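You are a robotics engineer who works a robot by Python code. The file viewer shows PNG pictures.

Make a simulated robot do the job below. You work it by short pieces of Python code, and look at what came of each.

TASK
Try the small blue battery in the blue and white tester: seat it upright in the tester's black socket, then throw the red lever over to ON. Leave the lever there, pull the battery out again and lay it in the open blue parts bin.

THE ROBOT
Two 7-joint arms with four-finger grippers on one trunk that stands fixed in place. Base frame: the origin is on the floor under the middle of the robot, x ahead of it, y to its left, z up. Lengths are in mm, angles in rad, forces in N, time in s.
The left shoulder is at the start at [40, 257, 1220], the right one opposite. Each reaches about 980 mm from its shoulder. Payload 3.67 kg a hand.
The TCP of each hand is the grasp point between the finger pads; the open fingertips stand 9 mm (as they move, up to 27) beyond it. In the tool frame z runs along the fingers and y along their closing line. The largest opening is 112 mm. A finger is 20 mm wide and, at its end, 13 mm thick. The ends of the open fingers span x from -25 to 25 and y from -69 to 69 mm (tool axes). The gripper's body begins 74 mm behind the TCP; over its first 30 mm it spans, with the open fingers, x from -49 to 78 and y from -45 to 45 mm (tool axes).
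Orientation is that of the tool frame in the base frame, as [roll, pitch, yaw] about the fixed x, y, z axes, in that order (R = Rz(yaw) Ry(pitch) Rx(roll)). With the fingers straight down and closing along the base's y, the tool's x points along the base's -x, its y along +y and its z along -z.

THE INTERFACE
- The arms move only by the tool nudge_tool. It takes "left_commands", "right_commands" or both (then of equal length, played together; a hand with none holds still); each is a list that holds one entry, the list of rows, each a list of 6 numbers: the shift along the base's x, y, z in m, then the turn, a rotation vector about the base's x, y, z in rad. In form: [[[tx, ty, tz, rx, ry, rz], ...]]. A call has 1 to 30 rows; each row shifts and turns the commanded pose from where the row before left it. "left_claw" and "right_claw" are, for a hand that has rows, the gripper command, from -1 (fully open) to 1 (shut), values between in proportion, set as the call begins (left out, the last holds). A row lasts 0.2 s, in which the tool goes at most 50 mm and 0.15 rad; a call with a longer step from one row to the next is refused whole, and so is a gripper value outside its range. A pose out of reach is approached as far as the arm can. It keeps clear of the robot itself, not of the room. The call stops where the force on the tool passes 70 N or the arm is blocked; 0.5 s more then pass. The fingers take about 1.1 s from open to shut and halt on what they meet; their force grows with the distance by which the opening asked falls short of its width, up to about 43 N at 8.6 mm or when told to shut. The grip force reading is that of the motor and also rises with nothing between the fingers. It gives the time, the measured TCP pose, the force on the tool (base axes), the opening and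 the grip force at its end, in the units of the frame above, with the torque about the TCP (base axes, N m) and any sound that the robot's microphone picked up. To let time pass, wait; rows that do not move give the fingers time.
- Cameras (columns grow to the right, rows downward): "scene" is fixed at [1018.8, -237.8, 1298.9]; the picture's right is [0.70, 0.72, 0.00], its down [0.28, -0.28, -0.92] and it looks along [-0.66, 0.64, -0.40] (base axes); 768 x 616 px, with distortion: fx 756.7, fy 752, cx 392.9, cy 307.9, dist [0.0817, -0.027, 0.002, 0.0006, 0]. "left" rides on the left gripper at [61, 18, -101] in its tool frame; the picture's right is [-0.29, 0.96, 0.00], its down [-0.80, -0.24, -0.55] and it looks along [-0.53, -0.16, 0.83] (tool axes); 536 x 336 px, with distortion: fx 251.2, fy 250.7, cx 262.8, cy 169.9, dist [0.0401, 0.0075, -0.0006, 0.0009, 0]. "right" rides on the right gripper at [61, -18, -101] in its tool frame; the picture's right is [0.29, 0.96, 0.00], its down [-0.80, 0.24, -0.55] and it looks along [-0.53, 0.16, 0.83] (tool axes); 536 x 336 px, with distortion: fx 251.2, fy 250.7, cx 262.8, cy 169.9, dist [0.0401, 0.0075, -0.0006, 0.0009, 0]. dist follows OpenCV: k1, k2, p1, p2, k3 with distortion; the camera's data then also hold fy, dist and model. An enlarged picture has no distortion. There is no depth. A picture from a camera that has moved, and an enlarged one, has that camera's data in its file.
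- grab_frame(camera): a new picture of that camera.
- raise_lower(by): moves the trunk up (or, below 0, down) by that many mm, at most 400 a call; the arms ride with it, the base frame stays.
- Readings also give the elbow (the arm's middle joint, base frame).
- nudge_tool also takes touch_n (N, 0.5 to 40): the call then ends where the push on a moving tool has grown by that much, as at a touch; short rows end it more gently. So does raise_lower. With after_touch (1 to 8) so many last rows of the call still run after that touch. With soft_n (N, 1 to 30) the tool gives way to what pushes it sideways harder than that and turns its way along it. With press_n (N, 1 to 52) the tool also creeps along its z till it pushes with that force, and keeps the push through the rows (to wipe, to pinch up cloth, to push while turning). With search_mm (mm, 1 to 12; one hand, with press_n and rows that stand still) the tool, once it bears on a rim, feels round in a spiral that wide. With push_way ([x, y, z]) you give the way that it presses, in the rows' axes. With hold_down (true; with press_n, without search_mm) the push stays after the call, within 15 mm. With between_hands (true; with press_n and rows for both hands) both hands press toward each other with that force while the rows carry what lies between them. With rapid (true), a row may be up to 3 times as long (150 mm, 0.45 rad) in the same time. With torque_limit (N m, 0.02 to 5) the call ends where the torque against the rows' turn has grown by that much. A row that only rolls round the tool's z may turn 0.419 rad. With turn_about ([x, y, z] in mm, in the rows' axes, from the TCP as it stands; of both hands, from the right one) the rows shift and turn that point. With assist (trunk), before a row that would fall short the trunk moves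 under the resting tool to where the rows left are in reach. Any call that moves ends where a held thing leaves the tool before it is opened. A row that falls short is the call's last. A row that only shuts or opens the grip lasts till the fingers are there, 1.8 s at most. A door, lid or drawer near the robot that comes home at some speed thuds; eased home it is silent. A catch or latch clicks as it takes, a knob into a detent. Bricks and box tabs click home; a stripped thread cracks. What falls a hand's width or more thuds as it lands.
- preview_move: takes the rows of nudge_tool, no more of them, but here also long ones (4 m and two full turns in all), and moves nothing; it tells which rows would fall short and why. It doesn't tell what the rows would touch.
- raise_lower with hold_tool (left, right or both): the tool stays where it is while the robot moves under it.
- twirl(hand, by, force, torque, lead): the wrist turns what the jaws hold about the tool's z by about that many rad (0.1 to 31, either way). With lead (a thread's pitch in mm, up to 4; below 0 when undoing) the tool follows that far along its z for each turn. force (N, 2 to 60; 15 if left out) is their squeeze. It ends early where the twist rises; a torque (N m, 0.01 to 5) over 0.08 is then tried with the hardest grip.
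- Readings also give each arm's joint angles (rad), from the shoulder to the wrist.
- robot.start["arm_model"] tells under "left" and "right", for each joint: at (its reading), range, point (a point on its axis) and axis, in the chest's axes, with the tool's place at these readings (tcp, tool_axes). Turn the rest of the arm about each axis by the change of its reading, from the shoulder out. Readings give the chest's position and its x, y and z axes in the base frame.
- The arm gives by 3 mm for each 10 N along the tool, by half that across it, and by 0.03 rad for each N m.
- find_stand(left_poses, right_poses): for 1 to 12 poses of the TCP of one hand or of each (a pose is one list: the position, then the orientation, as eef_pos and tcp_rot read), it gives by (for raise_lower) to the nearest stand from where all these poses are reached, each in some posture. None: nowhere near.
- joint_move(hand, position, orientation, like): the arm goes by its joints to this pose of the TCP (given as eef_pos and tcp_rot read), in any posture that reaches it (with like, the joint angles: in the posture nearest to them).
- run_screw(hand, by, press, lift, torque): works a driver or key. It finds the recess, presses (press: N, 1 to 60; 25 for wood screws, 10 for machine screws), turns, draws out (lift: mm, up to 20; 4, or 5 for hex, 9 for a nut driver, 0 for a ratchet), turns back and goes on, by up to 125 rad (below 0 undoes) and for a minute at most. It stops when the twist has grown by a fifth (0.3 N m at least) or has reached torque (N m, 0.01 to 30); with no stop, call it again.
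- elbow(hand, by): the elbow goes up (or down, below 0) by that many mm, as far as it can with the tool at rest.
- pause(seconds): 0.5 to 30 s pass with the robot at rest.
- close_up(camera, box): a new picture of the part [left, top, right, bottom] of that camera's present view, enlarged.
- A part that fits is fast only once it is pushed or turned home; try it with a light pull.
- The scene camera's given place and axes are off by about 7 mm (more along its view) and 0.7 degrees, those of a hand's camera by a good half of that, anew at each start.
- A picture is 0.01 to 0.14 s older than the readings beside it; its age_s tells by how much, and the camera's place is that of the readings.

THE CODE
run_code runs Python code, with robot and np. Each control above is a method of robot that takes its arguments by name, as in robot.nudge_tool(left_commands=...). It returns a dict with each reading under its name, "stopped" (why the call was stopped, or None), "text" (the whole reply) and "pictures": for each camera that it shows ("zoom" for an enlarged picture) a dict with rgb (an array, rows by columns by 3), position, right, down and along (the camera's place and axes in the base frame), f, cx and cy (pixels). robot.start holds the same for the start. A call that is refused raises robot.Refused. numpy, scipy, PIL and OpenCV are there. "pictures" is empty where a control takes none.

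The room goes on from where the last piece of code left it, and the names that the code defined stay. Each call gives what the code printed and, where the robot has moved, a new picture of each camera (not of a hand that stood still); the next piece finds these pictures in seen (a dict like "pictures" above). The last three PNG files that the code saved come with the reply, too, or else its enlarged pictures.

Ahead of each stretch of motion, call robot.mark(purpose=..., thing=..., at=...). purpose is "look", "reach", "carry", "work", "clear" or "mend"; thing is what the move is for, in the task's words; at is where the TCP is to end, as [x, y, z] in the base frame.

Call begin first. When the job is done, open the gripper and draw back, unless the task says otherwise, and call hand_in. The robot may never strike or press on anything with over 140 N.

Request:
begin()

```text
The code runs in /workdir/runs/start0.
clock: 0.0
left_eef_pos: [464.0, 529.4, 1194.2]
left_tcp_rot: [-3.141, 0.0, -3.139]
left_contact_force: [-0.8, -0.4, -0.4]
left_ft_torque: [-0.01, -0.01, -0.04]
left_width: 112.3
left_finger_force: 0.0
left_joint angles: [0.009, 1.892, 0.236, 1.735, 1.932, -1.744, 0.234]
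left_elbow: [71.7, 587.2, 1338.4]
right_eef_pos: [507.9, 21.3, 1194.0]
right_tcp_rot: [3.14, 0.0, -3.141]
right_contact_force: [-0.6, -0.2, -0.4]
right_ft_torque: [0.0, 0.0, 0.02]
right_width: 112.0
right_finger_force: 0.1
right_joint angles: [1.888, 0.353, -1.47, 1.593, -1.265, 1.766, -1.854]
right_elbow: [364.1, -345.9, 1330.9]
trunk travel left (down, up): [-341.0, 173.0]
chest position: [5.4, 2.8, 1218.7]
chest axes: [[1.0, 0.0004, -0.0041], [-0.0004, 1.0, -0.0021], [0.0041, 0.0021, 1.0]]
at 0 s; pictures: scene, right, left
```

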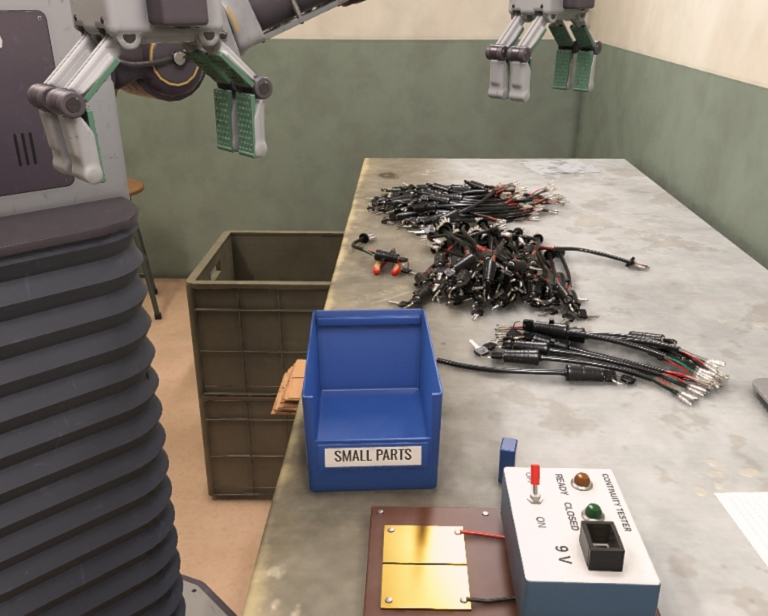

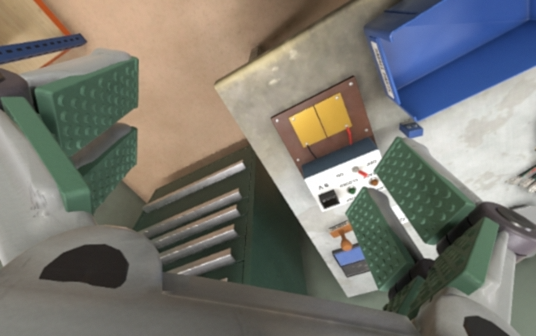

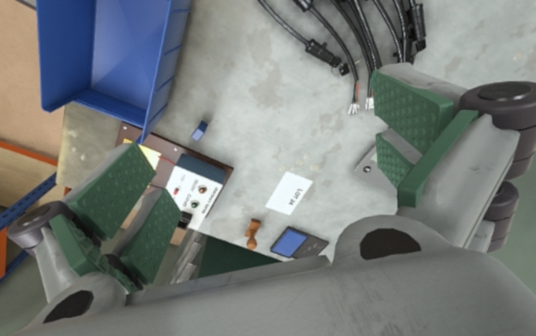

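```python
import json
from PIL import Image
S=robot.start
print(S.keys())
for c,p in S['pictures'].items():
    print(c,{k:v for k,v in p.items() if k!='rgb'})
print(S['arm_model'])
def cu(cam,box,name):
    r=robot.close_up(camera=cam,box=box)
    p=r['pictures']['zoom']
    Image.fromarray(p['rgb']).save(name)
    print(name,p['rgb'].shape,{k:v for k,v in p.items() if k!='rgb'})
    return p
z1=cu('scene',[470,420,690,610],'z1.png')
z2=cu('right',[290,90,450,220],'z2.png')
z3=cu('left',[140,100,270,240],'z3.png')
```

```text
dict_keys(['stopped', 'text', 'clock', 'left_eef_pos', 'left_tcp_rot', 'left_contact_force', 'left_ft_torque', 'left_width', 'left_finger_force', 'left_joint angles', 'left_elbow', 'right_eef_pos', 'right_tcp_rot', 'right_contact_force', 'right_ft_torque', 'right_width', 'right_finger_force', 'right_joint angles', 'right_elbow', 'trunk travel left (down, up)', 'chest position', 'chest axes', 'pictures', 'arm_model'])
scene {'position': array([1018.8, -237.8, 1298.9]), 'right': array([0.6981, 0.716 , 0.    ]), 'down': array([ 0.2833, -0.2762, -0.9184]), 'along': array([-0.6576,  0.6411, -0.3956]), 'f': 756.7, 'cx': 392.9, 'cy': 307.9, 'fy': 752.0, 'dist': array([ 0.0817, -0.027 ,  0.002 ,  0.0006,  0.    ]), 'model': 'radial', 'age_s': 0.106}
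right {'position': array([ 446.5,    3.4, 1295.7]), 'right': array([-0.2881,  0.9576,  0.0015]), 'down': array([0.7978, 0.2391, 0.5535]), 'along': array([ 0.5297,  0.1607, -0.8329]), 'f': 251.2, 'cx': 262.8, 'cy': 169.9, 'fy': 250.7, 'dist': array([ 0.0401,  0.0075, -0.0006,  0.0009,  0.    ]), 'model': 'radial', 'age_s': 0.02}
left {'position': array([ 403.6,  547.5, 1294.9]), 'right': array([ 0.2874,  0.9578, -0.0013]), 'down': array([ 0.7979, -0.2386,  0.5535]), 'along': array([ 0.5299, -0.1601, -0.8328]), 'f': 251.2, 'cx': 262.8, 'cy': 169.9, 'fy': 250.7, 'dist': array([ 0.0401,  0.0075, -0.0006,  0.0009,  0.    ]), 'model': 'radial', 'age_s': 0.02}
{'left': {'at': [0.00803, 1.89264, 0.23579, 1.73416, 1.93156, -1.74341, 0.23335], 'range': [[-1.15192, 2.96706], [-0.40143, 2.56563], [-2.56563, 2.56563], [0.03491, 2.51327], [-2.86234, 2.86234], [-2.00713, 2.00713], [-3.00197, 3.00197]], 'point': [[35.0, 178.5, 1.4], [35.0, 254.0, 1.6], [34.6, 354.0, 35.2], [65.0, 584.8, 121.0], [192.4, 585.6, 155.2], [452.5, 523.8, 203.7], [452.9, 523.9, 148.7]], 'axis': [[0.0, -1.0, -0.0021], [0.9999, 0.0, 0.0121], [0.0038, -0.948, -0.3183], [0.2448, 0.3095, -0.9189], [-0.9573, 0.2275, -0.1784], [-0.2303, -0.9731, -0.0049], [-0.0076, -0.0032, 1.0]], 'slides': [False, False, False, False, False, False, False], 'tcp': [454.2, 524.5, -17.8], 'tool_axes': [[-1.0, -0.0009, -0.0076], [-0.001, 1.0, 0.0032], [0.0076, 0.0032, -1.0]]}, 'right': {'at': [1.88792, 0.35203, -1.46869, 1.59279, -1.26589, 1.76645, -1.85424], 'range': [[-1.15192, 2.96706], [-0.40143, 2.56563], [-2.56563, 2.56563], [0.03491, 2.51327], [-2.86234, 2.86234], [-2.00713, 2.00713], [-3.00197, 3.00197]], 'point': [[35.0, -183.6, 0.7], [35.0, -259.1, 0.5], [128.9, -295.5, 31.7], [357.5, -350.3, 111.1], [421.5, -240.5, 146.4], [495.9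, 15.0, 200.9], [496.3, 15.3, 145.9]], 'axis': [[0.0, -1.0, -0.0021], [0.3157, 0.002, -0.9489], [0.8907, -0.3455, 0.2956], [-0.3474, -0.0976, 0.9326], [0.2736, 0.9407, 0.2004], [-0.9598, 0.2805, -0.0063], [0.0078, 0.0042, -1.0]], 'slides': [False, False, False, False, False, False, False], 'tcp': [497.6, 16.0, -20.6], 'tool_axes': [[-1.0, 0.0008, -0.0078], [0.0008, 1.0, 0.0042], [0.0078, 0.0042, -1.0]]}}
z1.png (614, 768, 3) {'position': array([1018.8, -237.8, 1298.9]), 'right': array([0.6981, 0.716 , 0.    ]), 'down': array([ 0.2833, -0.2762, -0.9184]), 'along': array([-0.6576,  0.6411, -0.3956]), 'f': 2466.7, 'cx': -217.1, 'cy': -361.8, 'age_s': 0.106}
z2.png (332, 536, 3) {'position': array([ 446.5,    3.4, 1295.7]), 'right': array([-0.2881,  0.9576,  0.0015]), 'down': array([0.7978, 0.2391, 0.5535]), 'along': array([ 0.5297,  0.1607, -0.8329]), 'f': 642.5, 'cx': -0.0, 'cy': 203.5, 'age_s': 0.02}
z3.png (332, 536, 3) {'position': array([ 403.6,  547.5, 1294.9]), 'right': array([ 0.2874,  0.9578, -0.0013]), 'down': array([ 0.7979, -0.2386,  0.5535]), 'along': array([ 0.5299, -0.1601, -0.8328]), 'f': 596.1, 'cx': 403.8, 'cy': 165.5, 'age_s': 0.02}
at 0 s; pictures: z1.png, z2.png, z3.png
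```

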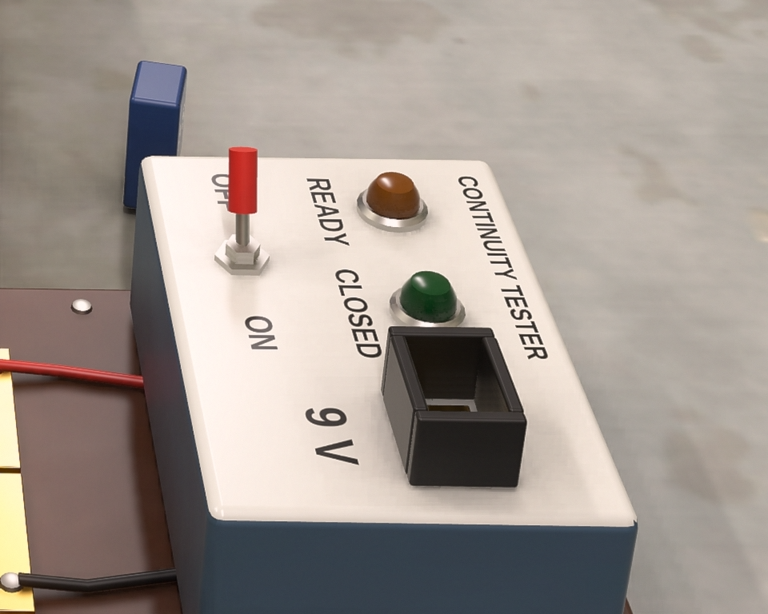

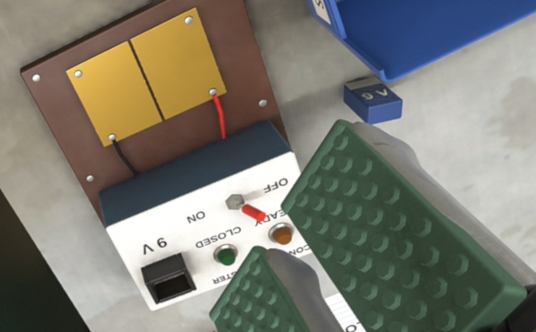

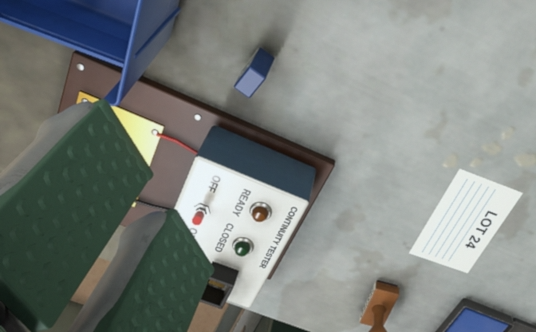

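```python
b1=cu('scene',[470,420,570,510],'z1.png')
b2=cu('right',[380,105,440,150],'z2.png')
b3=cu('left',[170,110,230,150],'z3.png')
```

```text
z1.png (614, 768, 3) {'position': array([1018.8, -237.8, 1298.9]), 'right': array([0.6981, 0.716 , 0.    ]), 'down': array([ 0.2833, -0.2762, -0.9184]), 'along': array([-0.6576,  0.6411, -0.3956]), 'f': 5180.3, 'cx': -479.8, 'cy': -766.3, 'age_s': 0.106}
z2.png (332, 536, 3) {'position': array([ 446.5,    3.4, 1295.7]), 'right': array([-0.2881,  0.9576,  0.0015]), 'down': array([0.7978, 0.2391, 0.5535]), 'along': array([ 0.5297,  0.1607, -0.8329]), 'f': 1864.8, 'cx': -804.2, 'cy': 476.1, 'age_s': 0.02}
z3.png (332, 536, 3) {'position': array([ 403.6,  547.5, 1294.9]), 'right': array([ 0.2874,  0.9578, -0.0013]), 'down': array([ 0.7979, -0.2386,  0.5535]), 'along': array([ 0.5299, -0.1601, -0.8328]), 'f': 2087.0, 'cx': 787.1, 'cy': 496.6, 'age_s': 0.02}
at 0 s; pictures: z1.png, z2.png, z3.png
```

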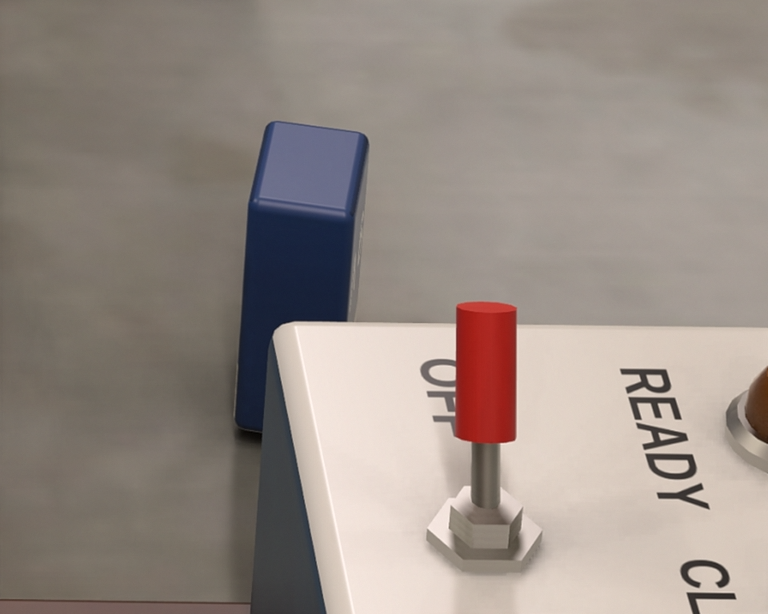

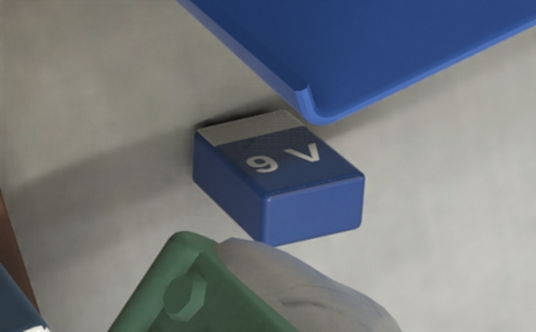

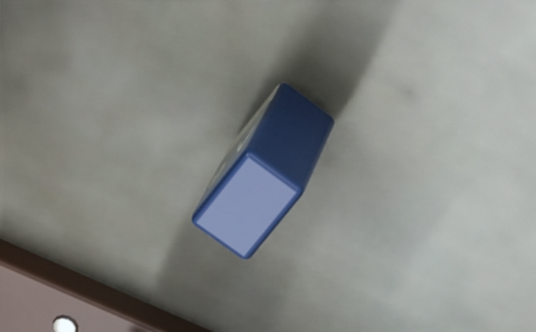

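```python
import cv2
def ray(p,uv):
    u,v=uv
    if 'dist' in p and p.get('dist') is not None:
        K=np.array([[p['f'],0,p['cx']],[0,p.get('fy',p['f']),p['cy']],[0,0,1]])
        x,y=cv2.undistortPoints(np.array([[[u,v]]],float),K,np.array(p['dist']))[0,0]
    else:
        x=(u-p['cx'])/p['f']; y=(v-p['cy'])/p.get('fy',p['f'])
    d=np.array(p['right'])*x+np.array(p['down'])*y+np.array(p['along'])
    return np.array(p['position'],float),d/np.linalg.norm(d)
def tri(*obs):
    A=np.zeros((3,3));b=np.zeros(3);R=[ray(p,uv) for p,uv in obs]
    for o,d in R:
        M=np.eye(3)-np.outer(d,d);A+=M;b+=M@o
    X=np.linalg.solve(A,b)
    res=[np.linalg.norm((np.eye(3)-np.outer(d,d))@(X-o)) for o,d in R]
    return X.round(1),np.round(res,1)
def onz(p,uv,z):
    o,d=ray(p,uv); return (o+d*(z-o[2])/d[2]).round(1)
def proj(p,X):
    v=np.array(X,float)-p['position']
    c=np.array([v@p['right'],v@p['down'],v@p['along']])
    if 'dist' in p and p.get('dist') is not None:
        K=np.array([[p['f'],0,p['cx']],[0,p.get('fy',p['f']),p['cy']],[0,0,1]])
        return cv2.projectPoints(c[None],np.zeros(3),np.zeros(3),K,np.array(p['dist']))[0][0,0]
    return np.array([p['cx']+p['f']*c[0]/c[2],p['cy']+p.get('fy',p['f'])*c[1]/c[2]])
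np.set_printoptions(suppress=True,precision=3,linewidth=150)
print('bat top c',tri((b1,(309,168)),(b2,(314,210)),(b3,(247,206))))
print('bat near-left',tri((b1,(250,203)),(b2,(266,198)),(b3,(193,220))))
print('bat near-right',tri((b1,(352,213)),(b2,(266,246)),(b3,(246,259))))
print('bat far-right',tri((b1,(368,134)),(b2,(361,226)),(b3,(303,191))))
print('bat far-left',tri((b1,(269,121)),(b2,(365,177)),(b3,(247,153))))
print('bat bottom near-left',tri((b1,(236,428)),(b2,(194,128))))
print('bat bottom far-left',tri((b2,(290,108)),(b3,(282,83))))
print('lever tip',tri((z1,(243,150)),(z2,(262,217)),(z3,(197,220))))
print('lever base',tri((z1,(242,248)),(z2,(235,202)),(z3,(203,209))))
print('amber',tri((z1,(394,190)),(z2,(283,235)),(z3,(260,213))))
print('green',tri((z1,(428,290)),(z2,(227,256)),(z3,(242,247))))
print('box near-left',tri((z1,(212,519)),(z2,(106,227))))
print('box far-left',tri((z1,(143,157)),(z2,(293,152)),(z3,(196,156))))
print('box far-right',tri((z1,(488,161)),(z3,(310,202))))
print('box near-right',tri((z1,(636,524)),(z2,(151,310)),(z3,(248,308))))
print('sock near-left',tri((z1,(413,415)),(z2,(146,284))))
print('sock near-right',tri((z1,(526,417)),(z2,(155,304))))
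print('sock far-right',tri((z1,(492,329)),(z2,(196,289))))
print('sock far-left',tri((z1,(389,327)),(z2,(186,268))))
```

```text
bat top c (array([581.1, 361.2, 822. ]), array([ 9.9, 10.3,  7.9]))
bat near-left (array([581.1, 346.4, 821.9]), array([9.4, 9.6, 7.7]))
bat near-right (array([594.5, 355. , 822.3]), array([ 9.9, 10.2,  8. ]))
bat far-right (array([581.6, 376.4, 822.1]), array([10.1, 10.5,  8.1]))
bat far-left (array([568. , 367.5, 822.7]), array([10. , 10.3,  7.9]))
bat bottom near-left (array([576.8, 365.1, 757.5]), array([0., 0.]))
bat bottom far-left (array([559.4, 364.4, 794.4]), array([4.6, 4.6]))
lever tip (array([671.2, 281.7, 877.1]), array([8.3, 8. , 7.6]))
lever base (array([679.3, 273.6, 848.7]), array([7.5, 7.1, 6.8]))
amber (array([696.5, 325.7, 852.6]), array([8.3, 8.3, 7.4]))
green (array([730.4, 291.2, 852.6]), array([7.7, 7.5, 7.2]))
box near-left (array([738.5, 190.9, 832.7]), array([0.9, 0.9]))
box far-left (array([625.2, 294.8, 845.5]), array([9.2, 8.9, 8. ]))
box far-right (array([709.2, 365.6, 843.4]), array([4.3, 4.3]))
box near-right (array([814.7, 256.8, 846. ]), array([7.2, 8.6, 7.6]))
sock near-left (array([768.5, 236. , 859.5]), array([0.7, 0.7]))
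sock near-right (array([789.3, 255.1, 859.1]), array([0.5, 0.5]))
sock far-right (array([763.2, 283.4, 857. ]), array([0.2, 0.2]))
sock far-left (array([743.2, 263.6, 857.4]), array([0.3, 0.3]))
at 0 s; pictures: none, as the robot has not moved
```

```python
s1=cu('scene',[560,500,650,580],'z1.png')
s2=cu('right',[310,160,390,215],'z2.png')
s3=cu('left',[160,175,230,235],'z3.png')
```

```text
z1.png (614, 768, 3) {'position': array([1018.8, -237.8, 1298.9]), 'right': array([0.698, 0.716, 0.   ]), 'down': array([ 0.283, -0.276, -0.918]), 'along': array([-0.658,  0.641, -0.396]), 'f': 5862.2, 'cx': -1234.6, 'cy': -1473.4, 'age_s': 0.106}
z2.png (332, 536, 3) {'position': array([ 446.5,    3.4, 1295.7]), 'right': array([-0.288,  0.958,  0.002]), 'down': array([0.798, 0.239, 0.553]), 'along': array([ 0.53 ,  0.161, -0.833]), 'f': 1514.8, 'cx': -252.9, 'cy': 59.7, 'age_s': 0.02}
z3.png (332, 536, 3) {'position': array([ 403.6,  547.5, 1294.9]), 'right': array([ 0.287,  0.958, -0.001]), 'down': array([ 0.798, -0.239,  0.553]), 'along': array([ 0.53 , -0.16 , -0.833]), 'f': 1390.4, 'cx': 641.4, 'cy': -28.3, 'age_s': 0.02}
at 0 s; pictures: z1.png, z2.png, z3.png
```

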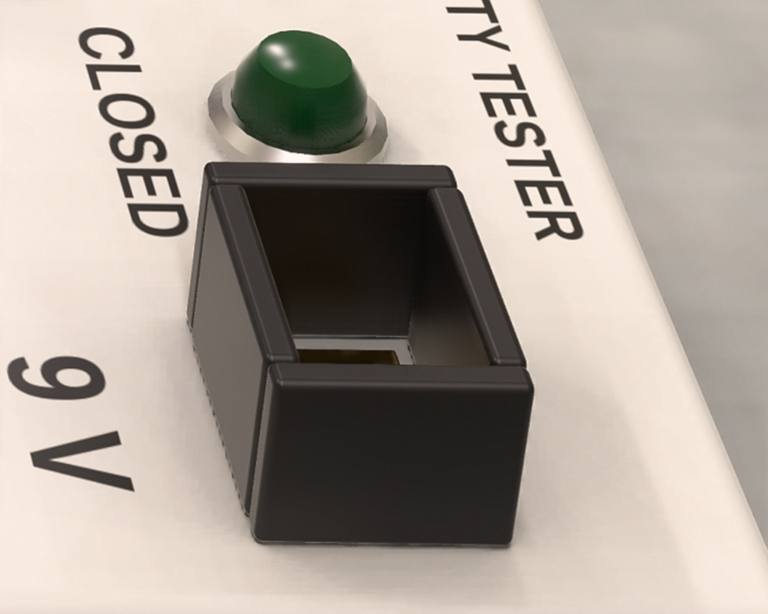

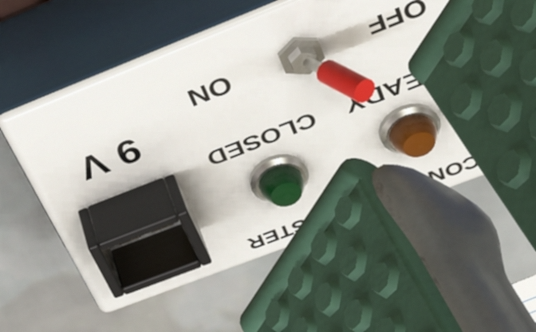

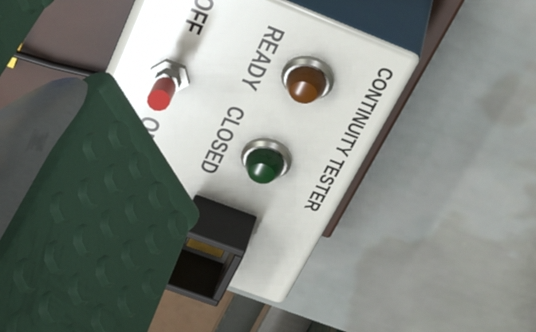

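```python
n1=cu('scene',[270,295,480,505],'z1.png')
n2=cu('right',[350,0,536,130],'z2.png')
n3=cu('left',[20,0,240,160],'z3.png')
```

```text
z1.png (614, 768, 3) {'position': array([1018.8, -237.8, 1298.9]), 'right': array([0.698, 0.716, 0.   ]), 'down': array([ 0.283, -0.276, -0.918]), 'along': array([-0.658,  0.641, -0.396]), 'f': 2213.8, 'cx': 436.1, 'cy': 38.0, 'age_s': 0.106}
z2.png (332, 536, 3) {'position': array([ 446.5,    3.4, 1295.7]), 'right': array([-0.288,  0.958,  0.002]), 'down': array([0.798, 0.239, 0.553]), 'along': array([ 0.53 ,  0.161, -0.833]), 'f': 650.5, 'cx': -166.2, 'cy': 429.5, 'age_s': 0.02}
z3.png (332, 536, 3) {'position': array([ 403.6,  547.5, 1294.9]), 'right': array([ 0.287,  0.958, -0.001]), 'down': array([ 0.798, -0.239,  0.553]), 'along': array([ 0.53 , -0.16 , -0.833]), 'f': 529.8, 'cx': 538.2, 'cy': 351.6, 'age_s': 0.02}
at 0 s; pictures: z1.png, z2.png, z3.png
```

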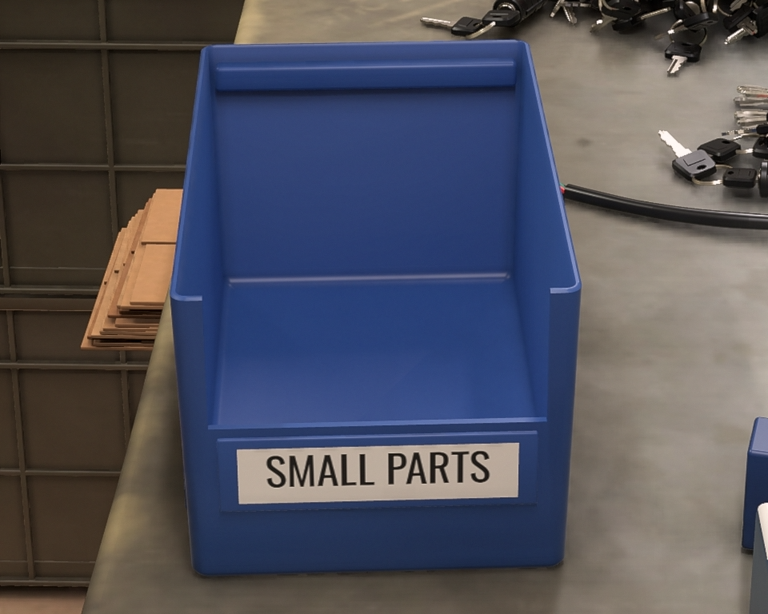

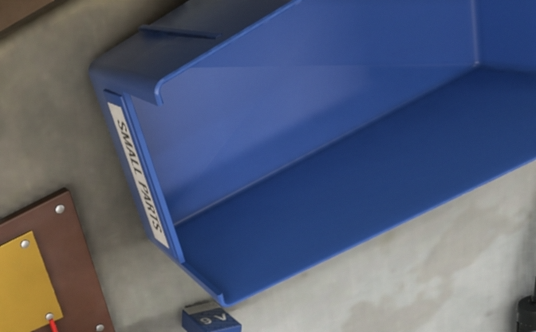

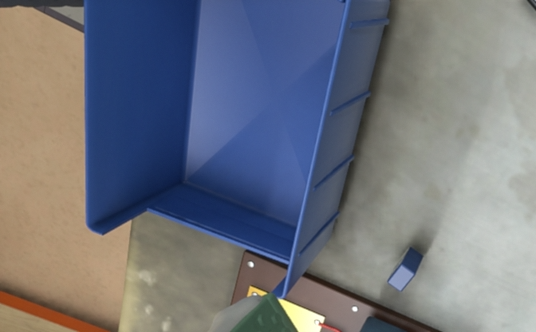

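```python
from scipy.spatial.transform import Rotation as Rot
from scipy.optimize import least_squares
for p in (z1,b1,s1,n1): p['cam']='scene'
for p in (z2,b2,s2,n2): p['cam']='right'
for p in (z3,b3,s3,n3): p['cam']='left'
OBS={
'bat_nl':[(b1,(250,203)),(b2,(266,198)),(b3,(193,220))],
'bat_nr':[(b1,(352,213)),(b2,(266,246)),(b3,(246,259))],
'bat_fr':[(b1,(368,134)),(b2,(361,226)),(b3,(303,191))],
'bat_fl':[(b1,(269,121)),(b2,(365,177)),(b3,(247,153))],
'bat_b_nl':[(b1,(236,428)),(b2,(194,128))],
'lever_tip':[(b1,(487,308)),(s2,(364,91)),(s3,(158,101))],
'amber':[(z1,(394,190)),(s2,(414,135)),(s3,(306,84))],
'green':[(s1,(298,80)),(s2,(282,186)),(s3,(263,165))],
'box_nl':[(z1,(212,519)),(z2,(106,227))],
'box_fl':[(z1,(143,157)),(z2,(293,152)),(z3,(196,156))],
'box_fr':[(z1,(488,161)),(z3,(310,202))],
'box_nr':[(z1,(636,524)),(z2,(151,310)),(z3,(248,308))],
'sock_nl':[(s1,(270,381)),(s2,(98,249))],
'sock_nr':[(s1,(534,385)),(s2,(118,296)),(s3,(217,305))],
'sock_fr':[(s1,(452,166)),(s2,(211,261)),(s3,(243,254))],
'sock_fl':[(s1,(204,163)),(s2,(188,212))],
'bin_nl':[(n1,(172,296)),(n2,(157,84)),(n3,(88,229))],
'bin_nr':[(n1,(580,288)),(n2,(226,306)),(n3,(285,297))],
'bin_lip_l':[(n1,(209,427)),(n2,(126,93)),(n3,(149,208))],
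'bin_lip_r':[(n1,(546,420)),(n2,(183,261))],
'bin_floor_fr':[(n1,(511,275)),(n2,(477,65))],
'screw':[(z1,(81,305)),(z2,(263,103)),(z3,(198,117))],
}
def corr(p,x):
    # x: 3 shift (camera axes), 3 rot (camera axes)
    R=np.array([p['right'],p['down'],p['along']]).T
    q=dict(p); q['position']=p['position']+R@x[:3]
    R2=R@Rot.from_rotvec(x[3:]).as_matrix()
    q['right'],q['down'],q['along']=R2.T
    return q
cams=['scene','right','left']
sig={'scene':np.array([4,4,7,.008,.008,.008]),'right':np.array([2.3,2.3,4,.005,.005,.005]),'left':np.array([2.3,2.3,4,.005,.005,.005])}
def BA(OBS,extra=None,verbose=True):
    names=list(OBS); X0=np.array([tri(*OBS[n])[0] for n in names])
    def f(v):
        C={c:v[6*i:6*i+6]*sig[c] for i,c in enumerate(cams)}
        X=v[18:].reshape(-1,3); r=list(v[:18])
        for n,x in zip(names,X):
            for p,uv in OBS[n]:
                s=0.0006 if p['cam']=='scene' else 0.002
                r+=list((proj(corr(p,C[p['cam']]),x)-uv)/p['f']/s)
        if extra: r+=extra(dict(zip(names,X)),C)
        return np.array(r)
    o=least_squares(f,np.r_[np.zeros(18),X0.ravel()])
    v=o.x; C={c:v[6*i:6*i+6]*sig[c] for i,c in enumerate(cams)}; P=dict(zip(names,v[18:].reshape(-1,3)))
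    if verbose:
        print('cost',o.cost)
        for c in C: print(c,C[c][:3],np.degrees(C[c][3:]))
        for n in names: print(n,P[n].round(1),[round(float(np.linalg.norm(proj(corr(p,C[p['cam']]),P[n])-uv)/p['f']*np.linalg.norm(P[n]-p['position'])),1) for p,uv in OBS[n]])
    return C,P
C,P=BA(OBS)
cn1=corr(n1,C['scene'])
zt=P['bin_nl'][2]
print('bin far top',onz(cn1,(202,46),zt),onz(cn1,(527,41),zt))
zt=P['bat_nl'][2]-48
print('bin bottom',onz(cn1,(195,574),zt),onz(cn1,(564,565),zt))
```

```text
cost 15.327721205910349
scene [-4.849 -2.182  4.723] [ 0.531 -0.465 -0.108]
right [-1.443  1.65   5.131] [-0.173 -0.295 -0.083]
left [ 1.001 -1.071 -2.307] [0.183 0.063 0.056]
bat_nl [577.3 342.7 827.8] [0.2, 0.9, 0.4]
bat_nr [590.7 351.6 828.2] [0.1, 0.4, 0.3]
bat_fr [577.8 372.7 827.9] [0.1, 0.4, 0.3]
bat_fl [564.3 363.7 828.3] [0.3, 1.1, 0.1]
bat_b_nl [576.9 342.7 783.6] [0.1, 0.4]
lever_tip [667.  278.2 882.7] [0.0, 0.3, 0.3]
amber [691.7 322.4 859.1] [0.3, 1.6, 0.7]
green [725.6 287.8 859.2] [0.2, 1.0, 0.7]
box_nl [732.3 180.2 850.2] [0.1, 0.9]
box_fl [621.3 291.7 851. ] [0.1, 0.4, 0.8]
box_fr [696.9 368.5 850.3] [0.1, 0.8]
box_nr [808.4 254.7 851.5] [0.1, 0.9, 0.5]
sock_nl [760.8 225.5 873.1] [0.3, 2.3]
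sock_nr [781.2 243.9 874. ] [0.0, 0.4, 0.2]
sock_fr [755.9 268.9 874.5] [0.1, 0.9, 0.7]
sock_fl [736.1 250.1 874.1] [0.1, 0.7]
bin_nl [440.9 177.  905. ] [0.2, 1.2, 1.3]
bin_nr [537.7 288.6 903.7] [0.1, 0.4, 0.3]
bin_lip_l [447.7 186.2 848.7] [0.2, 0.9, 0.8]
bin_lip_r [530.  280.2 848. ] [0.1, 0.2]
bin_floor_fr [364.5 431.7 785.7] [0.0, 0.1]
screw [609.2 280.5 793.5] [0.1, 0.0, 0.4]
bin far top [266.5 328.3 905. ] [365.4 439.1 905. ]
bin bottom [438.3 182.8 779.8] [532.7 289.2 779.8]
at 0 s; pictures: none, as the robot has not moved
```

```python
last=S
def Rdown(ydeg):
    a=np.radians(ydeg); y=np.array([np.cos(a),np.sin(a),0]); z=np.array([0,0,-1.]); return np.array([np.cross(y,z),y,z]).T
def pose(r=None):
    r=r or last
    return np.array(r['left_eef_pos'],float),Rot.from_euler('xyz',r['left_tcp_rot']).as_matrix()
def claw(w): return float(np.clip(1-2*w/112,-1,1))
def show(r):
    print({k:r[k] for k in ('stopped','clock','left_eef_pos','left_tcp_rot','left_contact_force','left_ft_torque','left_width','left_finger_force','left_joint angles','left_elbow')})
    for l in r['text'].split('\n'):
        if not l.startswith(('left_','right_','chest','trunk','clock')): print('  >',l)
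def rows_line(p1,R1=None,n=8,p0=None,R0=None):
    a,b=pose()
    p0=a if p0 is None else p0; R0=b if R0 is None else R0
    d=(np.array(p1,float)-p0)/1000
    w=np.zeros(3) if R1 is None else Rot.from_matrix(R1@R0.T).as_rotvec()
    t=np.linspace(0,1,n+1); s=np.diff(3*t**2-2*t**3)
    return [list(map(float,np.r_[d*k,w*k])) for k in s]
def go(rows,w=None,**kw):
    global last
    if w is not None: kw['left_claw']=claw(w)
    last=robot.nudge_tool(left_commands=[rows],**kw); show(last); return last
# reach checks
def p6(p,R): return list(map(float,p))+list(map(float,Rot.from_matrix(R).as_euler('xyz')))
hov=np.array([577.5,357.7,895])
pv=rows_line(hov,Rdown(32.3),1)+[[0,0,-.06,0,0,0],[0,0,.115,0,0,0],[.181,-.1106,0,0,0,float(np.radians(12.4))],[0,0,-.045,0,0,0]]
print(robot.preview_move(left_commands=[pv])['text'])
robot.mark(purpose='reach',thing='small blue battery',at=[577.5,357.7,835])
go(rows_line(hov,Rdown(32.3),13),w=48)
```

```text
left hand would fall short: row 4, 5 (row 4: joint 1, 2 at its end (1 is at the shoulder); short by 93.0 mm and 0.087 rad; another posture of the arm reaches the last pose; with assist the robot looks for a place from which the rows are in reach)
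{'stopped': None, 'clock': 3.9, 'left_eef_pos': [576.0, 357.1, 897.2], 'left_tcp_rot': [3.141, 0.001, 2.135], 'left_contact_force': [-0.2, -0.3, 0.1], 'left_ft_torque': [0.01, 0.01, -0.01], 'left_width': 47.5, 'left_finger_force': 0.1, 'left_joint angles': [-0.998, 2.3, 0.552, 1.689, 1.93, -0.99, -0.459], 'left_elbow': [263.5, 506.3, 1329.5]}
  > left joints allow a turn about the tool's z of: [2.443, -3.665]
at 4 s; pictures: scene, left
```

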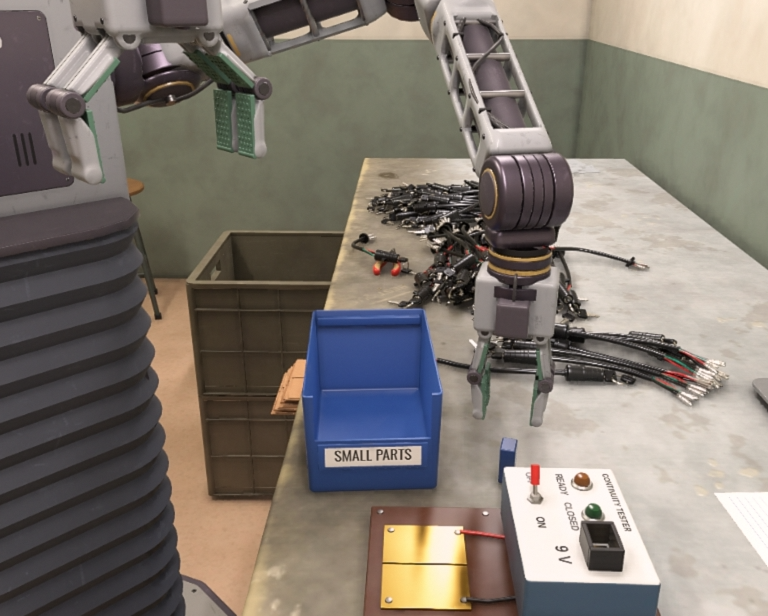

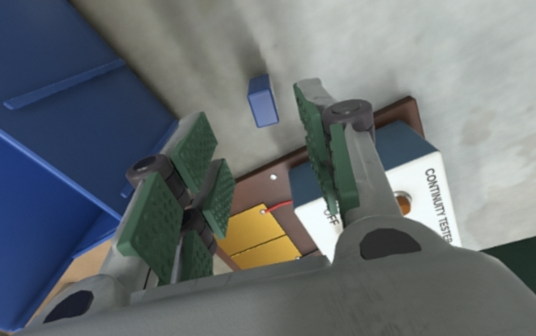

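```python
hL=seen['left']; hL['cam']='left'; hov_state=last
h1=cu('left',[220,65,310,135],'z1.png'); h1['cam']='left'
h2=cu('left',[240,80,480,250],'z2.png'); h2['cam']='left'
h3=cu('scene',[440,360,590,490],'z3.png'); h3['cam']='scene'
print(last['text'])
```

```text
z1.png (332, 536, 3) {'position': array([559.8, 418.6, 997.9]), 'right': array([0.963, 0.269, 0.001]), 'down': array([ 0.223, -0.801,  0.556]), 'along': array([ 0.15 , -0.535, -0.831]), 'f': 1201.2, 'cx': 257.7, 'cy': 498.4, 'age_s': 0.038}
z2.png (332, 536, 3) {'position': array([559.8, 418.6, 997.9]), 'right': array([0.963, 0.269, 0.001]), 'down': array([ 0.223, -0.801,  0.556]), 'along': array([ 0.15 , -0.535, -0.831]), 'f': 491.7, 'cx': 84.7, 'cy': 175.2, 'age_s': 0.038}
z3.png (614, 768, 3) {'position': array([1018.8, -237.8, 1298.9]), 'right': array([0.698, 0.716, 0.   ]), 'down': array([ 0.283, -0.276, -0.918]), 'along': array([-0.658,  0.641, -0.396]), 'f': 3572.7, 'cx': -188.8, 'cy': -245.4, 'age_s': 0.09}
clock: 3.9
left_eef_pos: [576.0, 357.1, 897.2]
left_tcp_rot: [3.141, 0.001, 2.135]
left_contact_force: [-0.2, -0.3, 0.1]
left_ft_torque: [0.01, 0.01, -0.01]
left_width: 47.5
left_finger_force: 0.1
left_joint angles: [-0.998, 2.3, 0.552, 1.689, 1.93, -0.99, -0.459]
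left_elbow: [263.5, 506.3, 1329.5]
right_eef_pos: [507.8, 21.0, 1194.0]
right_tcp_rot: [-3.141, -0.001, -3.141]
right_contact_force: [-0.9, -0.2, -0.5]
right_ft_torque: [-0.04, 0.0, 0.01]
right_width: 112.0
right_finger_force: 0.0
right_joint angles: [1.888, 0.351, -1.468, 1.593, -1.265, 1.768, -1.852]
right_elbow: [364.1, -345.9, 1330.9]
left joints allow a turn about the tool's z of: [2.443, -3.665]
trunk travel left (down, up): [-341.0, 173.0]
chest position: [6.2, 2.3, 1218.8]
chest axes: [[1.0, 0.0, -0.0048], [0.0, 1.0, -0.0014], [0.0048, 0.0014, 1.0]]
at 4 s; pictures: z1.png, z2.png, z3.png
```

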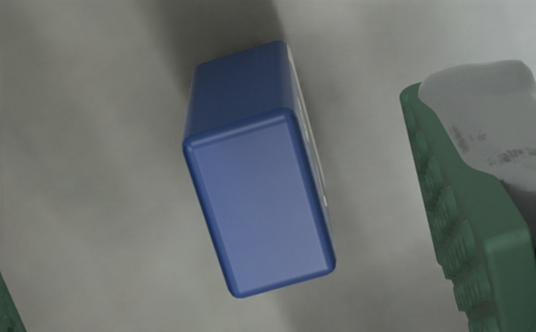

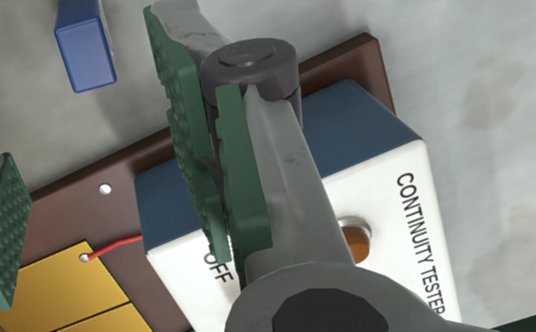

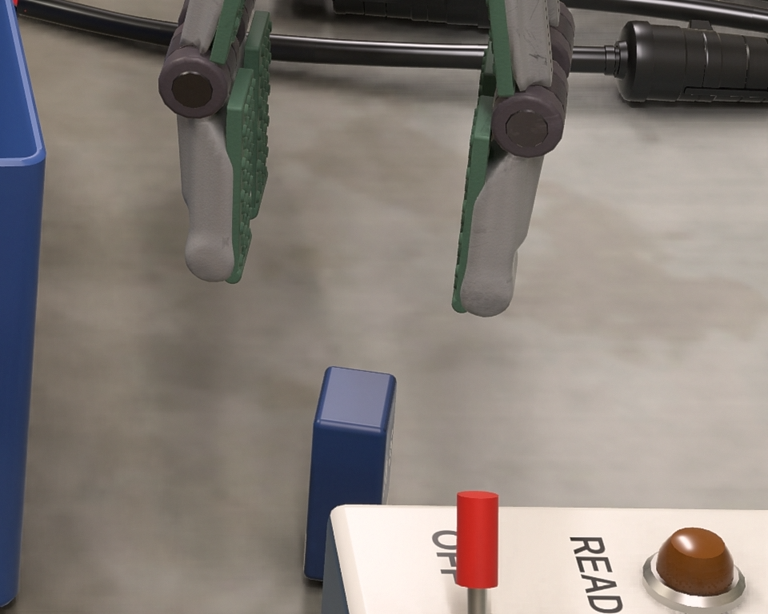

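```python
OBS['bat_nl'].append((h1,(233,298)));OBS['bat_nr'].append((h1,(336,270)));OBS['bat_fr'].append((h1,(291,108)));OBS['bat_fl'].append((h1,(184,140)))
OBS['screw'].append((h2,(105,189)));OBS['box_fr'].append((h2,(424,140)));OBS['box_fl'].append((h2,(146,253)))
C,P=BA(OBS)
bc=np.mean([P[k] for k in('bat_nl','bat_nr','bat_fr','bat_fl')],0);print('bat',bc)
ch1=corr(h1,C['left'])
q=[onz(ch1,uv,bc[2]) for uv in[(233,298),(336,270),(291,108),(184,140)]];print(q,np.mean(q,0))
ang=lambda d:np.degrees(np.arctan2(d[1],d[0]))
print(ang(q[1]-q[0]),ang(q[2]-q[3]),ang(q[2]-q[1])-90,ang(q[3]-q[0])-90)
print('uncorr',np.mean([onz(h1,uv,bc[2]) for uv in[(233,298),(336,270),(291,108),(184,140)]],0))
# fingertip check
p,R=pose(); ch3=corr(h3,C['scene'])
for zz in(22,25,27):
    print(zz,proj(ch3,p+R@[-23,-25,zz]),proj(ch3,p+R@[-23,25,zz]),proj(ch1,p+R@[25,23.7,zz]))
AM=S['arm_model']['left']
def fk(qj,full=False):
    Rr=np.eye(3);t=np.zeros(3);pts=[]
    for i in range(7):
        a=np.array(AM['axis'][i]);a=a/np.linalg.norm(a);c=np.array(AM['point'][i])
        pts.append(Rr@c+t)
        Ri=Rot.from_rotvec(a*(qj[i]-AM['at'][i])).as_matrix()
        t=t+Rr@(c-Ri@c);Rr=Rr@Ri
    out=(Rr@np.array(AM['tcp'])+t,Rr@np.array(AM['tool_axes']).T)
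    return out+(pts,) if full else out
cp=np.array(last['chest position']);cA=np.array(last['chest axes']).T
print(cp+cA@fk(last['left_joint angles'])[0])
rng=np.array(AM['range'])
def ik(p,R,q0,dz=0,ez=None):
    def f(qj):
        a,b,pts=fk(qj,True)
        r=list(cp+[0,0,dz]+cA@a-p)+list(300*Rot.from_matrix(cA@b@R.T).as_rotvec())+list(0.05*(qj-q0))
        if ez is not None: r.append(0.02*((cp+[0,0,dz]+cA@pts[3])[2]-ez))
        return r
    o=least_squares(f,np.clip(q0,rng[:,0]+.01,rng[:,1]-.01),bounds=(rng[:,0],rng[:,1]))
    return o.x,np.linalg.norm(o.fun[:6]),cp+[0,0,dz]+cA@fk(o.x,True)[2][3]
q0=np.array(last['left_joint angles'])
for ez in(1330,1300,1260,1220,1180,1100):
    qq,e,el=ik(p,R,q0,0,ez);q0=qq
    q2,e2,el2=ik(np.array([758.5,247,950]),Rdown(44.7),qq)
    print(ez,qq,round(e,1),el.round(),'|',q2,round(e2,1),el2.round())
```

```text
cost 17.597438491097467
scene [-3.852 -1.442  3.951] [ 0.464 -0.344 -0.199]
right [-1.123  2.404  7.274] [-0.262 -0.276 -0.042]
left [ 2.183  0.256 -0.944] [0.186 0.209 0.192]
bat_nl [579.9 344.4 826.2] [0.1, 0.9, 0.5, 0.1]
bat_nr [593.6 353.2 826.8] [0.0, 0.8, 0.4, 0.1]
bat_fr [580.4 374.7 826.2] [0.2, 0.4, 0.5, 0.1]
bat_fl [566.8 366.1 826.3] [0.3, 1.1, 0.9, 0.1]
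bat_b_nl [579.6 344.7 781.7] [0.1, 0.4]
lever_tip [669.6 279.7 881.3] [0.0, 0.3, 0.3]
amber [694.4 324.1 857.7] [0.3, 1.6, 0.6]
green [728.3 289.5 857.9] [0.2, 1.0, 0.7]
box_nl [735.  181.6 848.8] [0.1, 0.8]
box_fl [623.8 293.7 849.1] [0.1, 0.5, 1.0, 0.1]
box_fr [700.  369.7 849.3] [0.1, 1.0, 0.1]
box_nr [811.2 256.3 850.2] [0.1, 0.8, 0.4]
sock_nl [763.5 227.  871.9] [0.3, 2.3]
sock_nr [783.8 245.4 872.7] [0.0, 0.3, 0.2]
sock_fr [758.6 270.5 873.3] [0.1, 0.9, 0.7]
sock_fl [738.7 251.5 872.8] [0.1, 0.8]
bin_nl [443.1 178.6 903.1] [0.2, 1.2, 1.4]
bin_nr [540.1 290.2 902.2] [0.1, 0.4, 0.3]
bin_lip_l [450.  187.8 846.7] [0.2, 0.8, 0.8]
bin_lip_r [532.5 282.  846.2] [0.1, 0.2]
bin_floor_fr [366.7 434.3 783.3] [0.0, 0.0]
screw [612.1 282.1 792. ] [0.1, 0.3, 0.6, 0.1]
bat [580.168 359.593 826.365]
[array([579.8, 344.4, 826.4]), array([593.8, 353.1, 826.4]), array([580.3, 374.7, 826.4]), array([566.7, 366.3, 826.4])] [580.15  359.625 826.4  ]
31.85799889132798 31.70142966950582 32.005383208083515 30.886746122113323
uncorr [577.45 358.2  826.4 ]
22 [227.885 253.068] [448.108 280.337] [373.191  94.515]
25 [227.289 264.404] [447.188 291.787] [370.704  86.599]
27 [226.892 271.943] [446.576 299.403] [369.102  81.496]
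[573.411 356.143 901.526]
1330 [-1.008  2.315  0.545  1.67   1.95  -0.983 -0.475] 0.0 [ 268.  503. 1330.] | [-1.152  2.566  0.792  1.294  2.079 -1.056 -0.31 ] 72.4 [ 331.  428. 1324.]
1300 [-1.112  2.224  0.715  1.67   1.827 -1.078 -0.438] 0.0 [ 259.  523. 1300.] | [-1.152  2.566  0.792  1.294  2.079 -1.056 -0.31 ] 72.4 [ 331.  428. 1324.]
1260 [-1.152  2.198  0.775  1.67   1.791 -1.109 -0.43 ] 0.0 [ 256.  528. 1290.] | [-1.152  2.566  0.792  1.294  2.079 -1.056 -0.31 ] 72.4 [ 331.  428. 1324.]
1220 [-1.152  2.198  0.775  1.67   1.791 -1.109 -0.43 ] 0.0 [ 256.  528. 1290.] | [-1.152  2.566  0.792  1.294  2.079 -1.056 -0.31 ] 72.4 [ 331.  428. 1324.]
1180 [-1.152  2.198  0.775  1.67   1.791 -1.109 -0.43 ] 0.0 [ 256.  528. 1290.] | [-1.152  2.566  0.792  1.294  2.079 -1.056 -0.31 ] 72.4 [ 331.  428. 1324.]
1100 [-1.152  2.198  0.775  1.67   1.791 -1.109 -0.43 ] 0.0 [ 256.  528. 1290.] | [-1.152  2.566  0.792  1.294  2.079 -1.056 -0.31 ] 72.4 [ 331.  428. 1324.]
at 4 s; pictures: none, as the robot has not moved
```

```python
qn=np.array(last['left_joint angles'])
def fkb(qj,dz=0):
    a,b,pts=fk(qj,True);return cp+[0,0,dz]+cA@a,cA@b,[cp+[0,0,dz]+cA@x for x in pts]
def sim(qa,qb,verbose=False):
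    A=fkb(qa)[0];B=fkb(qb)[0];dev=0;zmin=1e9;tilt=0
    for s in np.linspace(0,1,21):
        a,b,pts=fkb(qa+(qb-qa)*s)
        t=np.clip((a-A)@(B-A)/max((B-A)@(B-A),1e-6),0,1);d=np.linalg.norm(a-A-t*(B-A));dev=max(dev,d);zmin=min(zmin,a[2]);ti=np.degrees(np.arccos(-b[2,2].clip(-1,1)));tilt=max(tilt,ti)
        if verbose: print(round(s,2),a.round(),round(d),round(ti),pts[3].round(),pts[5].round())
    return round(dev),round(zmin),round(tilt)
rs=np.random.default_rng(0)
tgt=np.array([761,248.6,960])
sols=[]
for k in range(60):
    qq,e,el=ik(tgt,Rdown(44.7),rs.uniform(rng[:,0],rng[:,1]))
    if e<0.5 and all(np.abs(qq-s[0]).max()>0.15 for s in sols): sols.append((qq,el))
sols.sort(key=lambda s:s[0][2])
for zl in (950,):
    qa,e,_=ik(np.array([580,360,zl]),Rdown(32),qn);print('from',qa,e)
    for qq,el in sols: print(qq,el.round(),sim(qa,qq))
```

```text
from [-0.922  2.284  0.574  1.68   1.973 -1.09  -0.5  ] 1.5497126076409018e-06
[ 1.858  0.22  -2.566  0.768 -0.655  1.227  2.578] [ 381.  316. 1292.] (439, 763, 68)
[ 1.673  0.369 -1.969  0.768  1.902 -1.393 -0.441] [ 379.  355. 1242.] (346, 744, 33)
[ 1.567  0.395 -1.695  0.768  1.659 -1.481 -0.422] [ 378.  362. 1215.] (354, 763, 28)
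[ 1.491  0.397 -1.502  0.768 -1.649  1.543  2.72 ] [ 377.  363. 1195.] (466, 886, 81)
[ 1.461  0.394 -1.425  0.768  1.426 -1.568 -0.424] [ 376.  362. 1187.] (364, 778, 23)
[ 1.356  0.366 -1.154  0.768 -1.954  1.654  2.694] [ 375.  355. 1160.] (475, 891, 86)
[ 1.234  0.287 -0.789  0.768  0.847 -1.759 -0.513] [ 373.  334. 1128.] (395, 799, 15)
[ 1.143  0.155 -0.397  0.768  0.442 -1.844 -0.629] [ 371.  298. 1102.] (423, 804, 16)
[ 1.123  0.095 -0.25   0.768 -2.862  1.864  2.459] [ 371.  282. 1096.] (524, 883, 97)
[ 1.121  0.09  -0.237  0.768  0.264 -1.865 -0.688] [ 371.  280. 1096.] (439, 803, 18)
[ 1.112  0.032 -0.101  0.768  0.111 -1.874 -0.741] [ 370.  264. 1093.] (454, 803, 21)
[ 1.122 -0.115  0.242  0.768  2.862  1.864  2.265] [ 370.  224. 1096.] (653, 852, 108)
[ 1.237 -0.312  0.799  0.768  2.279  1.755  2.091] [ 371.  170. 1129.] (741, 842, 119)
[ 1.304 -0.362  1.008  0.768  2.082  1.697  2.05 ] [ 372.  157. 1147.] (778, 835, 123)
[ 1.393 -0.401  1.253  0.768 -1.278 -1.622 -1.124] [ 373.  147. 1170.] (679, 783, 54)
[ 1.394 -0.401  1.253  0.768  1.863  1.622  2.018] [ 373.  147. 1170.] (823, 825, 127)
[ 1.643 -0.401  1.889  0.768  1.315  1.42   2.014] [ 377.  147. 1234.] (943, 782, 137)
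[ 1.643 -0.401  1.889  0.769 -1.827 -1.419 -1.128] [ 377.  147. 1234.] (823, 745, 72)
[ 1.715 -0.372  2.086  0.768  1.137  1.358  2.037] [ 378.  155. 1253.] (979, 761, 140)
[ 1.818 -0.293  2.409  0.768  0.826  1.267  2.1  ] [ 379.  175. 1280.] (1037, 723, 145)
[ 1.858 -0.243  2.566  0.768  0.663  1.229  2.143] [ 380.  189. 1292.] (1064, 703, 146)
[ 1.858 -0.243  2.566  0.768 -2.478 -1.228 -0.998] [ 380.  189. 1292.] (977, 674, 89)
at 4 s; pictures: none, as the robot has not moved
```

```python
def Rt(ydeg,tilt):
    R=Rdown(ydeg)
    Rn=R@Rot.from_rotvec([0,-np.radians(tilt),0]).as_matrix()
    return Rn
print(Rt(44.7,20))
dirn=np.array([.92,-.39,0])
def margin(p,R,dz):
    lo,hi=-150,150
    for _ in range(8):
        m=(lo+hi)/2
        if ik(p+dirn*m,R,qn,dz)[1]<0.5: lo=m
        else: hi=m
    return round(lo)
for dz in(0,-60,-100,-140,-180):
    print(dz,[(t,margin(np.array([761,248.6,883])-26*Rt(44.7,t)[:,2],Rt(44.7,t),dz),margin(np.array([761,248.6,925])-26*Rt(44.7,t)[:,2],Rt(44.7,t),dz)) for t in(15,20,25,30)],'lever',[(t,margin(np.array([675,275,890]),Rt(44.7,t),dz)) for t in(0,10)])
```

```text
[[-0.661  0.711  0.241]
 [ 0.668  0.703 -0.243]
 [-0.342  0.    -0.94 ]]
0 [(15, -61, -40), (20, -46, -25), (25, -33, -11), (30, -22, 2)] lever [(0, -35), (10, -2)]
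-60 [(15, -33, -19), (20, -16, -2), (25, -2, 13), (30, 11, 27)] lever [(0, -6), (10, 29)]
-100 [(15, -20, -11), (20, -4, 7), (25, 13, 22), (30, 26, 38)] lever [(0, 8), (10, 43)]
-140 [(15, -11, -6), (20, 6, 12), (25, 22, 29), (30, 38, 45)] lever [(0, 19), (10, 53)]
-180 [(15, -6, -6), (20, 12, 13), (25, 28, 30), (30, 45, 48)] lever [(0, 25), (10, 60)]
at 4 s; pictures: none, as the robot has not moved
```

```python
def prev(poses):
    p,R=pose();rows=[]
    for p1,R1 in poses:
        rows+=rows_line(p1,R1,1,p,R);p,R=np.array(p1,float),R1
    return robot.preview_move(left_commands=[rows])['text']
for dz in(-60,-140,-180):
  for t in(25,30,35,45):
    R1=Rt(32,t);R2=Rt(44.7,t);o=np.array([0,0,-dz])
    print(dz,t,prev([(np.array([580,360,811])+o-26*R1[:,2],R1),(np.array([580,360,935])+o-26*R1[:,2],R1),(np.array([761,248.6,925])+o-26*R2[:,2],R2),(np.array([761,248.6,880])+o-26*R2[:,2],R2)]))
print(robot.find_stand(left_poses=[p6([580,360,835],Rdown(32)),p6([761,248.6,905],Rdown(44.7)),p6([761,248.6,950],Rdown(44.7)),p6([420,300,840],Rdown(49))])['text'])
```

```text
-60 25 every row is in reach
-60 30 every row is in reach
-60 35 every row is in reach
-60 45 every row is in reach
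-140 25 every row is in reach
-140 30 every row is in reach
-140 35 every row is in reach
-140 45 every row is in reach
-180 25 every row is in reach
-180 30 every row is in reach
-180 35 every row is in reach
-180 45 every row is in reach
by: None
at 4 s; pictures: scene
```

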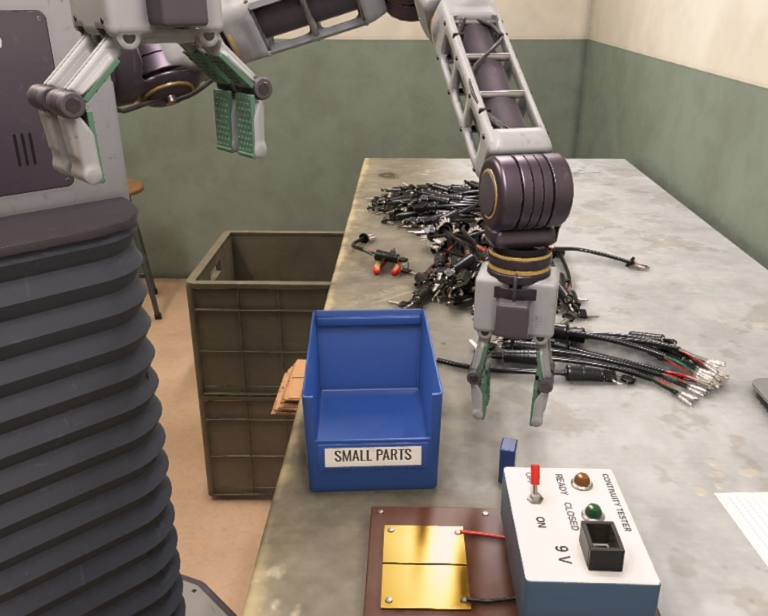

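```python
for dz in(0,-60,-120):
  for t in(20,25,30):
    R1=Rt(32,t);R2=Rt(44.7,t);o=np.array([0,0,-dz])
    for m in range(-30,90,15):
        tx=prev([(np.array([580,360,935])+o-26*R1[:,2],R1),(np.array([761,248.6,925])+dirn*m+o-26*R2[:,2],R2),(np.array([761,248.6,880])+dirn*m+o-26*R2[:,2],R2)])
        if 'every' not in tx: print(dz,t,m,tx[:170]);break
# socket geometry from the scene camera
cs1=corr(s1,C['scene'])
zt=872.5
outer=[onz(cs1,uv,zt) for uv in[(268,380),(535,384),(453,165),(203,162)]]
inner=[onz(cs1,uv,zt) for uv in[(300,363),(494,365),(428,188),(243,185)]]
for Q in(outer,inner):
    print(Q,np.mean(Q,0),[round(np.linalg.norm(Q[i]-Q[(i+1)%4]),1) for i in range(4)],ang(Q[1]-Q[0]),ang(Q[2]-Q[3]),ang(Q[2]-Q[1])-90,ang(Q[3]-Q[0])-90)
for d in(18,20,22,24,26): print(d,proj(cs1,inner[2]-[0,0,d]),proj(cs1,outer[1]-[0,0,d]))
```

```text
0 20 -30 left hand would fall short: row 3 (row 3: joint 1, 2 at its end (1 is at the shoulder); short by 27.0 mm and 0.0 rad; another posture of the arm reaches the last pose; wi
0 25 -30 left hand would fall short: row 3 (row 3: joint 1, 2 at its end (1 is at the shoulder); short by 4.0 mm and 0.0 rad; another posture of the arm reaches the last pose; wit
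0 30 -15 left hand would fall short: row 3 (row 3: joint 1, 2 at its end (1 is at the shoulder); short by 12.0 mm and 0.0 rad; another posture of the arm reaches the last pose; wi
-60 20 0 left hand would fall short: row 3 (row 3: joint 1, 2 at its end (1 is at the shoulder); short by 46.0 mm and 0.0 rad; another posture of the arm reaches the last pose; wi
-60 25 15 left hand would fall short: row 3 (row 3: joint 1, 2 at its end (1 is at the shoulder); short by 46.0 mm and 0.0 rad; another posture of the arm reaches the last pose; wi
-60 30 15 left hand would fall short: row 3 (row 3: joint 1, 2 at its end (1 is at the shoulder); short by 9.0 mm and 0.0 rad; another posture of the arm reaches the last pose; wit
-120 20 15 left hand would fall short: row 2, 3 (row 2: joint 1, 2 at its end (1 is at the shoulder); short by 6.0 mm and 0.0 rad; another posture of the arm reaches the last pose; 
-120 25 30 left hand would fall short: row 2, 3 (row 2: joint 1, 2 at its end (1 is at the shoulder); short by 4.0 mm and 0.0 rad; another posture of the arm reaches the last pose; 
-120 30 45 left hand would fall short: row 2, 3 (row 2: joint 1, 2 at its end (1 is at the shoulder); short by 3.0 mm and 0.0 rad; another posture of the arm reaches the last pose; 
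[array([763.6, 225.9, 872.5]), array([783.7, 246. , 872.5]), array([758.1, 271.7, 872.5]), array([738.4, 251.8, 872.5])] [760.95 248.85 872.5 ] [np.float64(28.4), np.float64(36.3), np.float64(28.0), np.float64(36.1)] 44.999999999999964 45.2893701634405 44.88831246210208 44.21517539700815
[array([764.5, 230.7, 872.5]), array([779.1, 245.5, 872.5]), array([758.4, 266.2, 872.5]), array([743.7, 251.6, 872.5])] [761.425 248.5   872.5  ] [np.float64(20.8), np.float64(29.3), np.float64(20.7), np.float64(29.5)] 45.38976119531804 44.80445202372927 45.000000000000085 44.862600312514644
18 [410.846 316.937] [515.511 516.641]
20 [408.908 331.11 ] [513.354 531.234]
22 [406.974 345.251] [511.203 545.791]
24 [405.046 359.359] [509.057 560.313]
26 [403.121 373.434] [506.916 574.799]
at 4 s; pictures: scene
```

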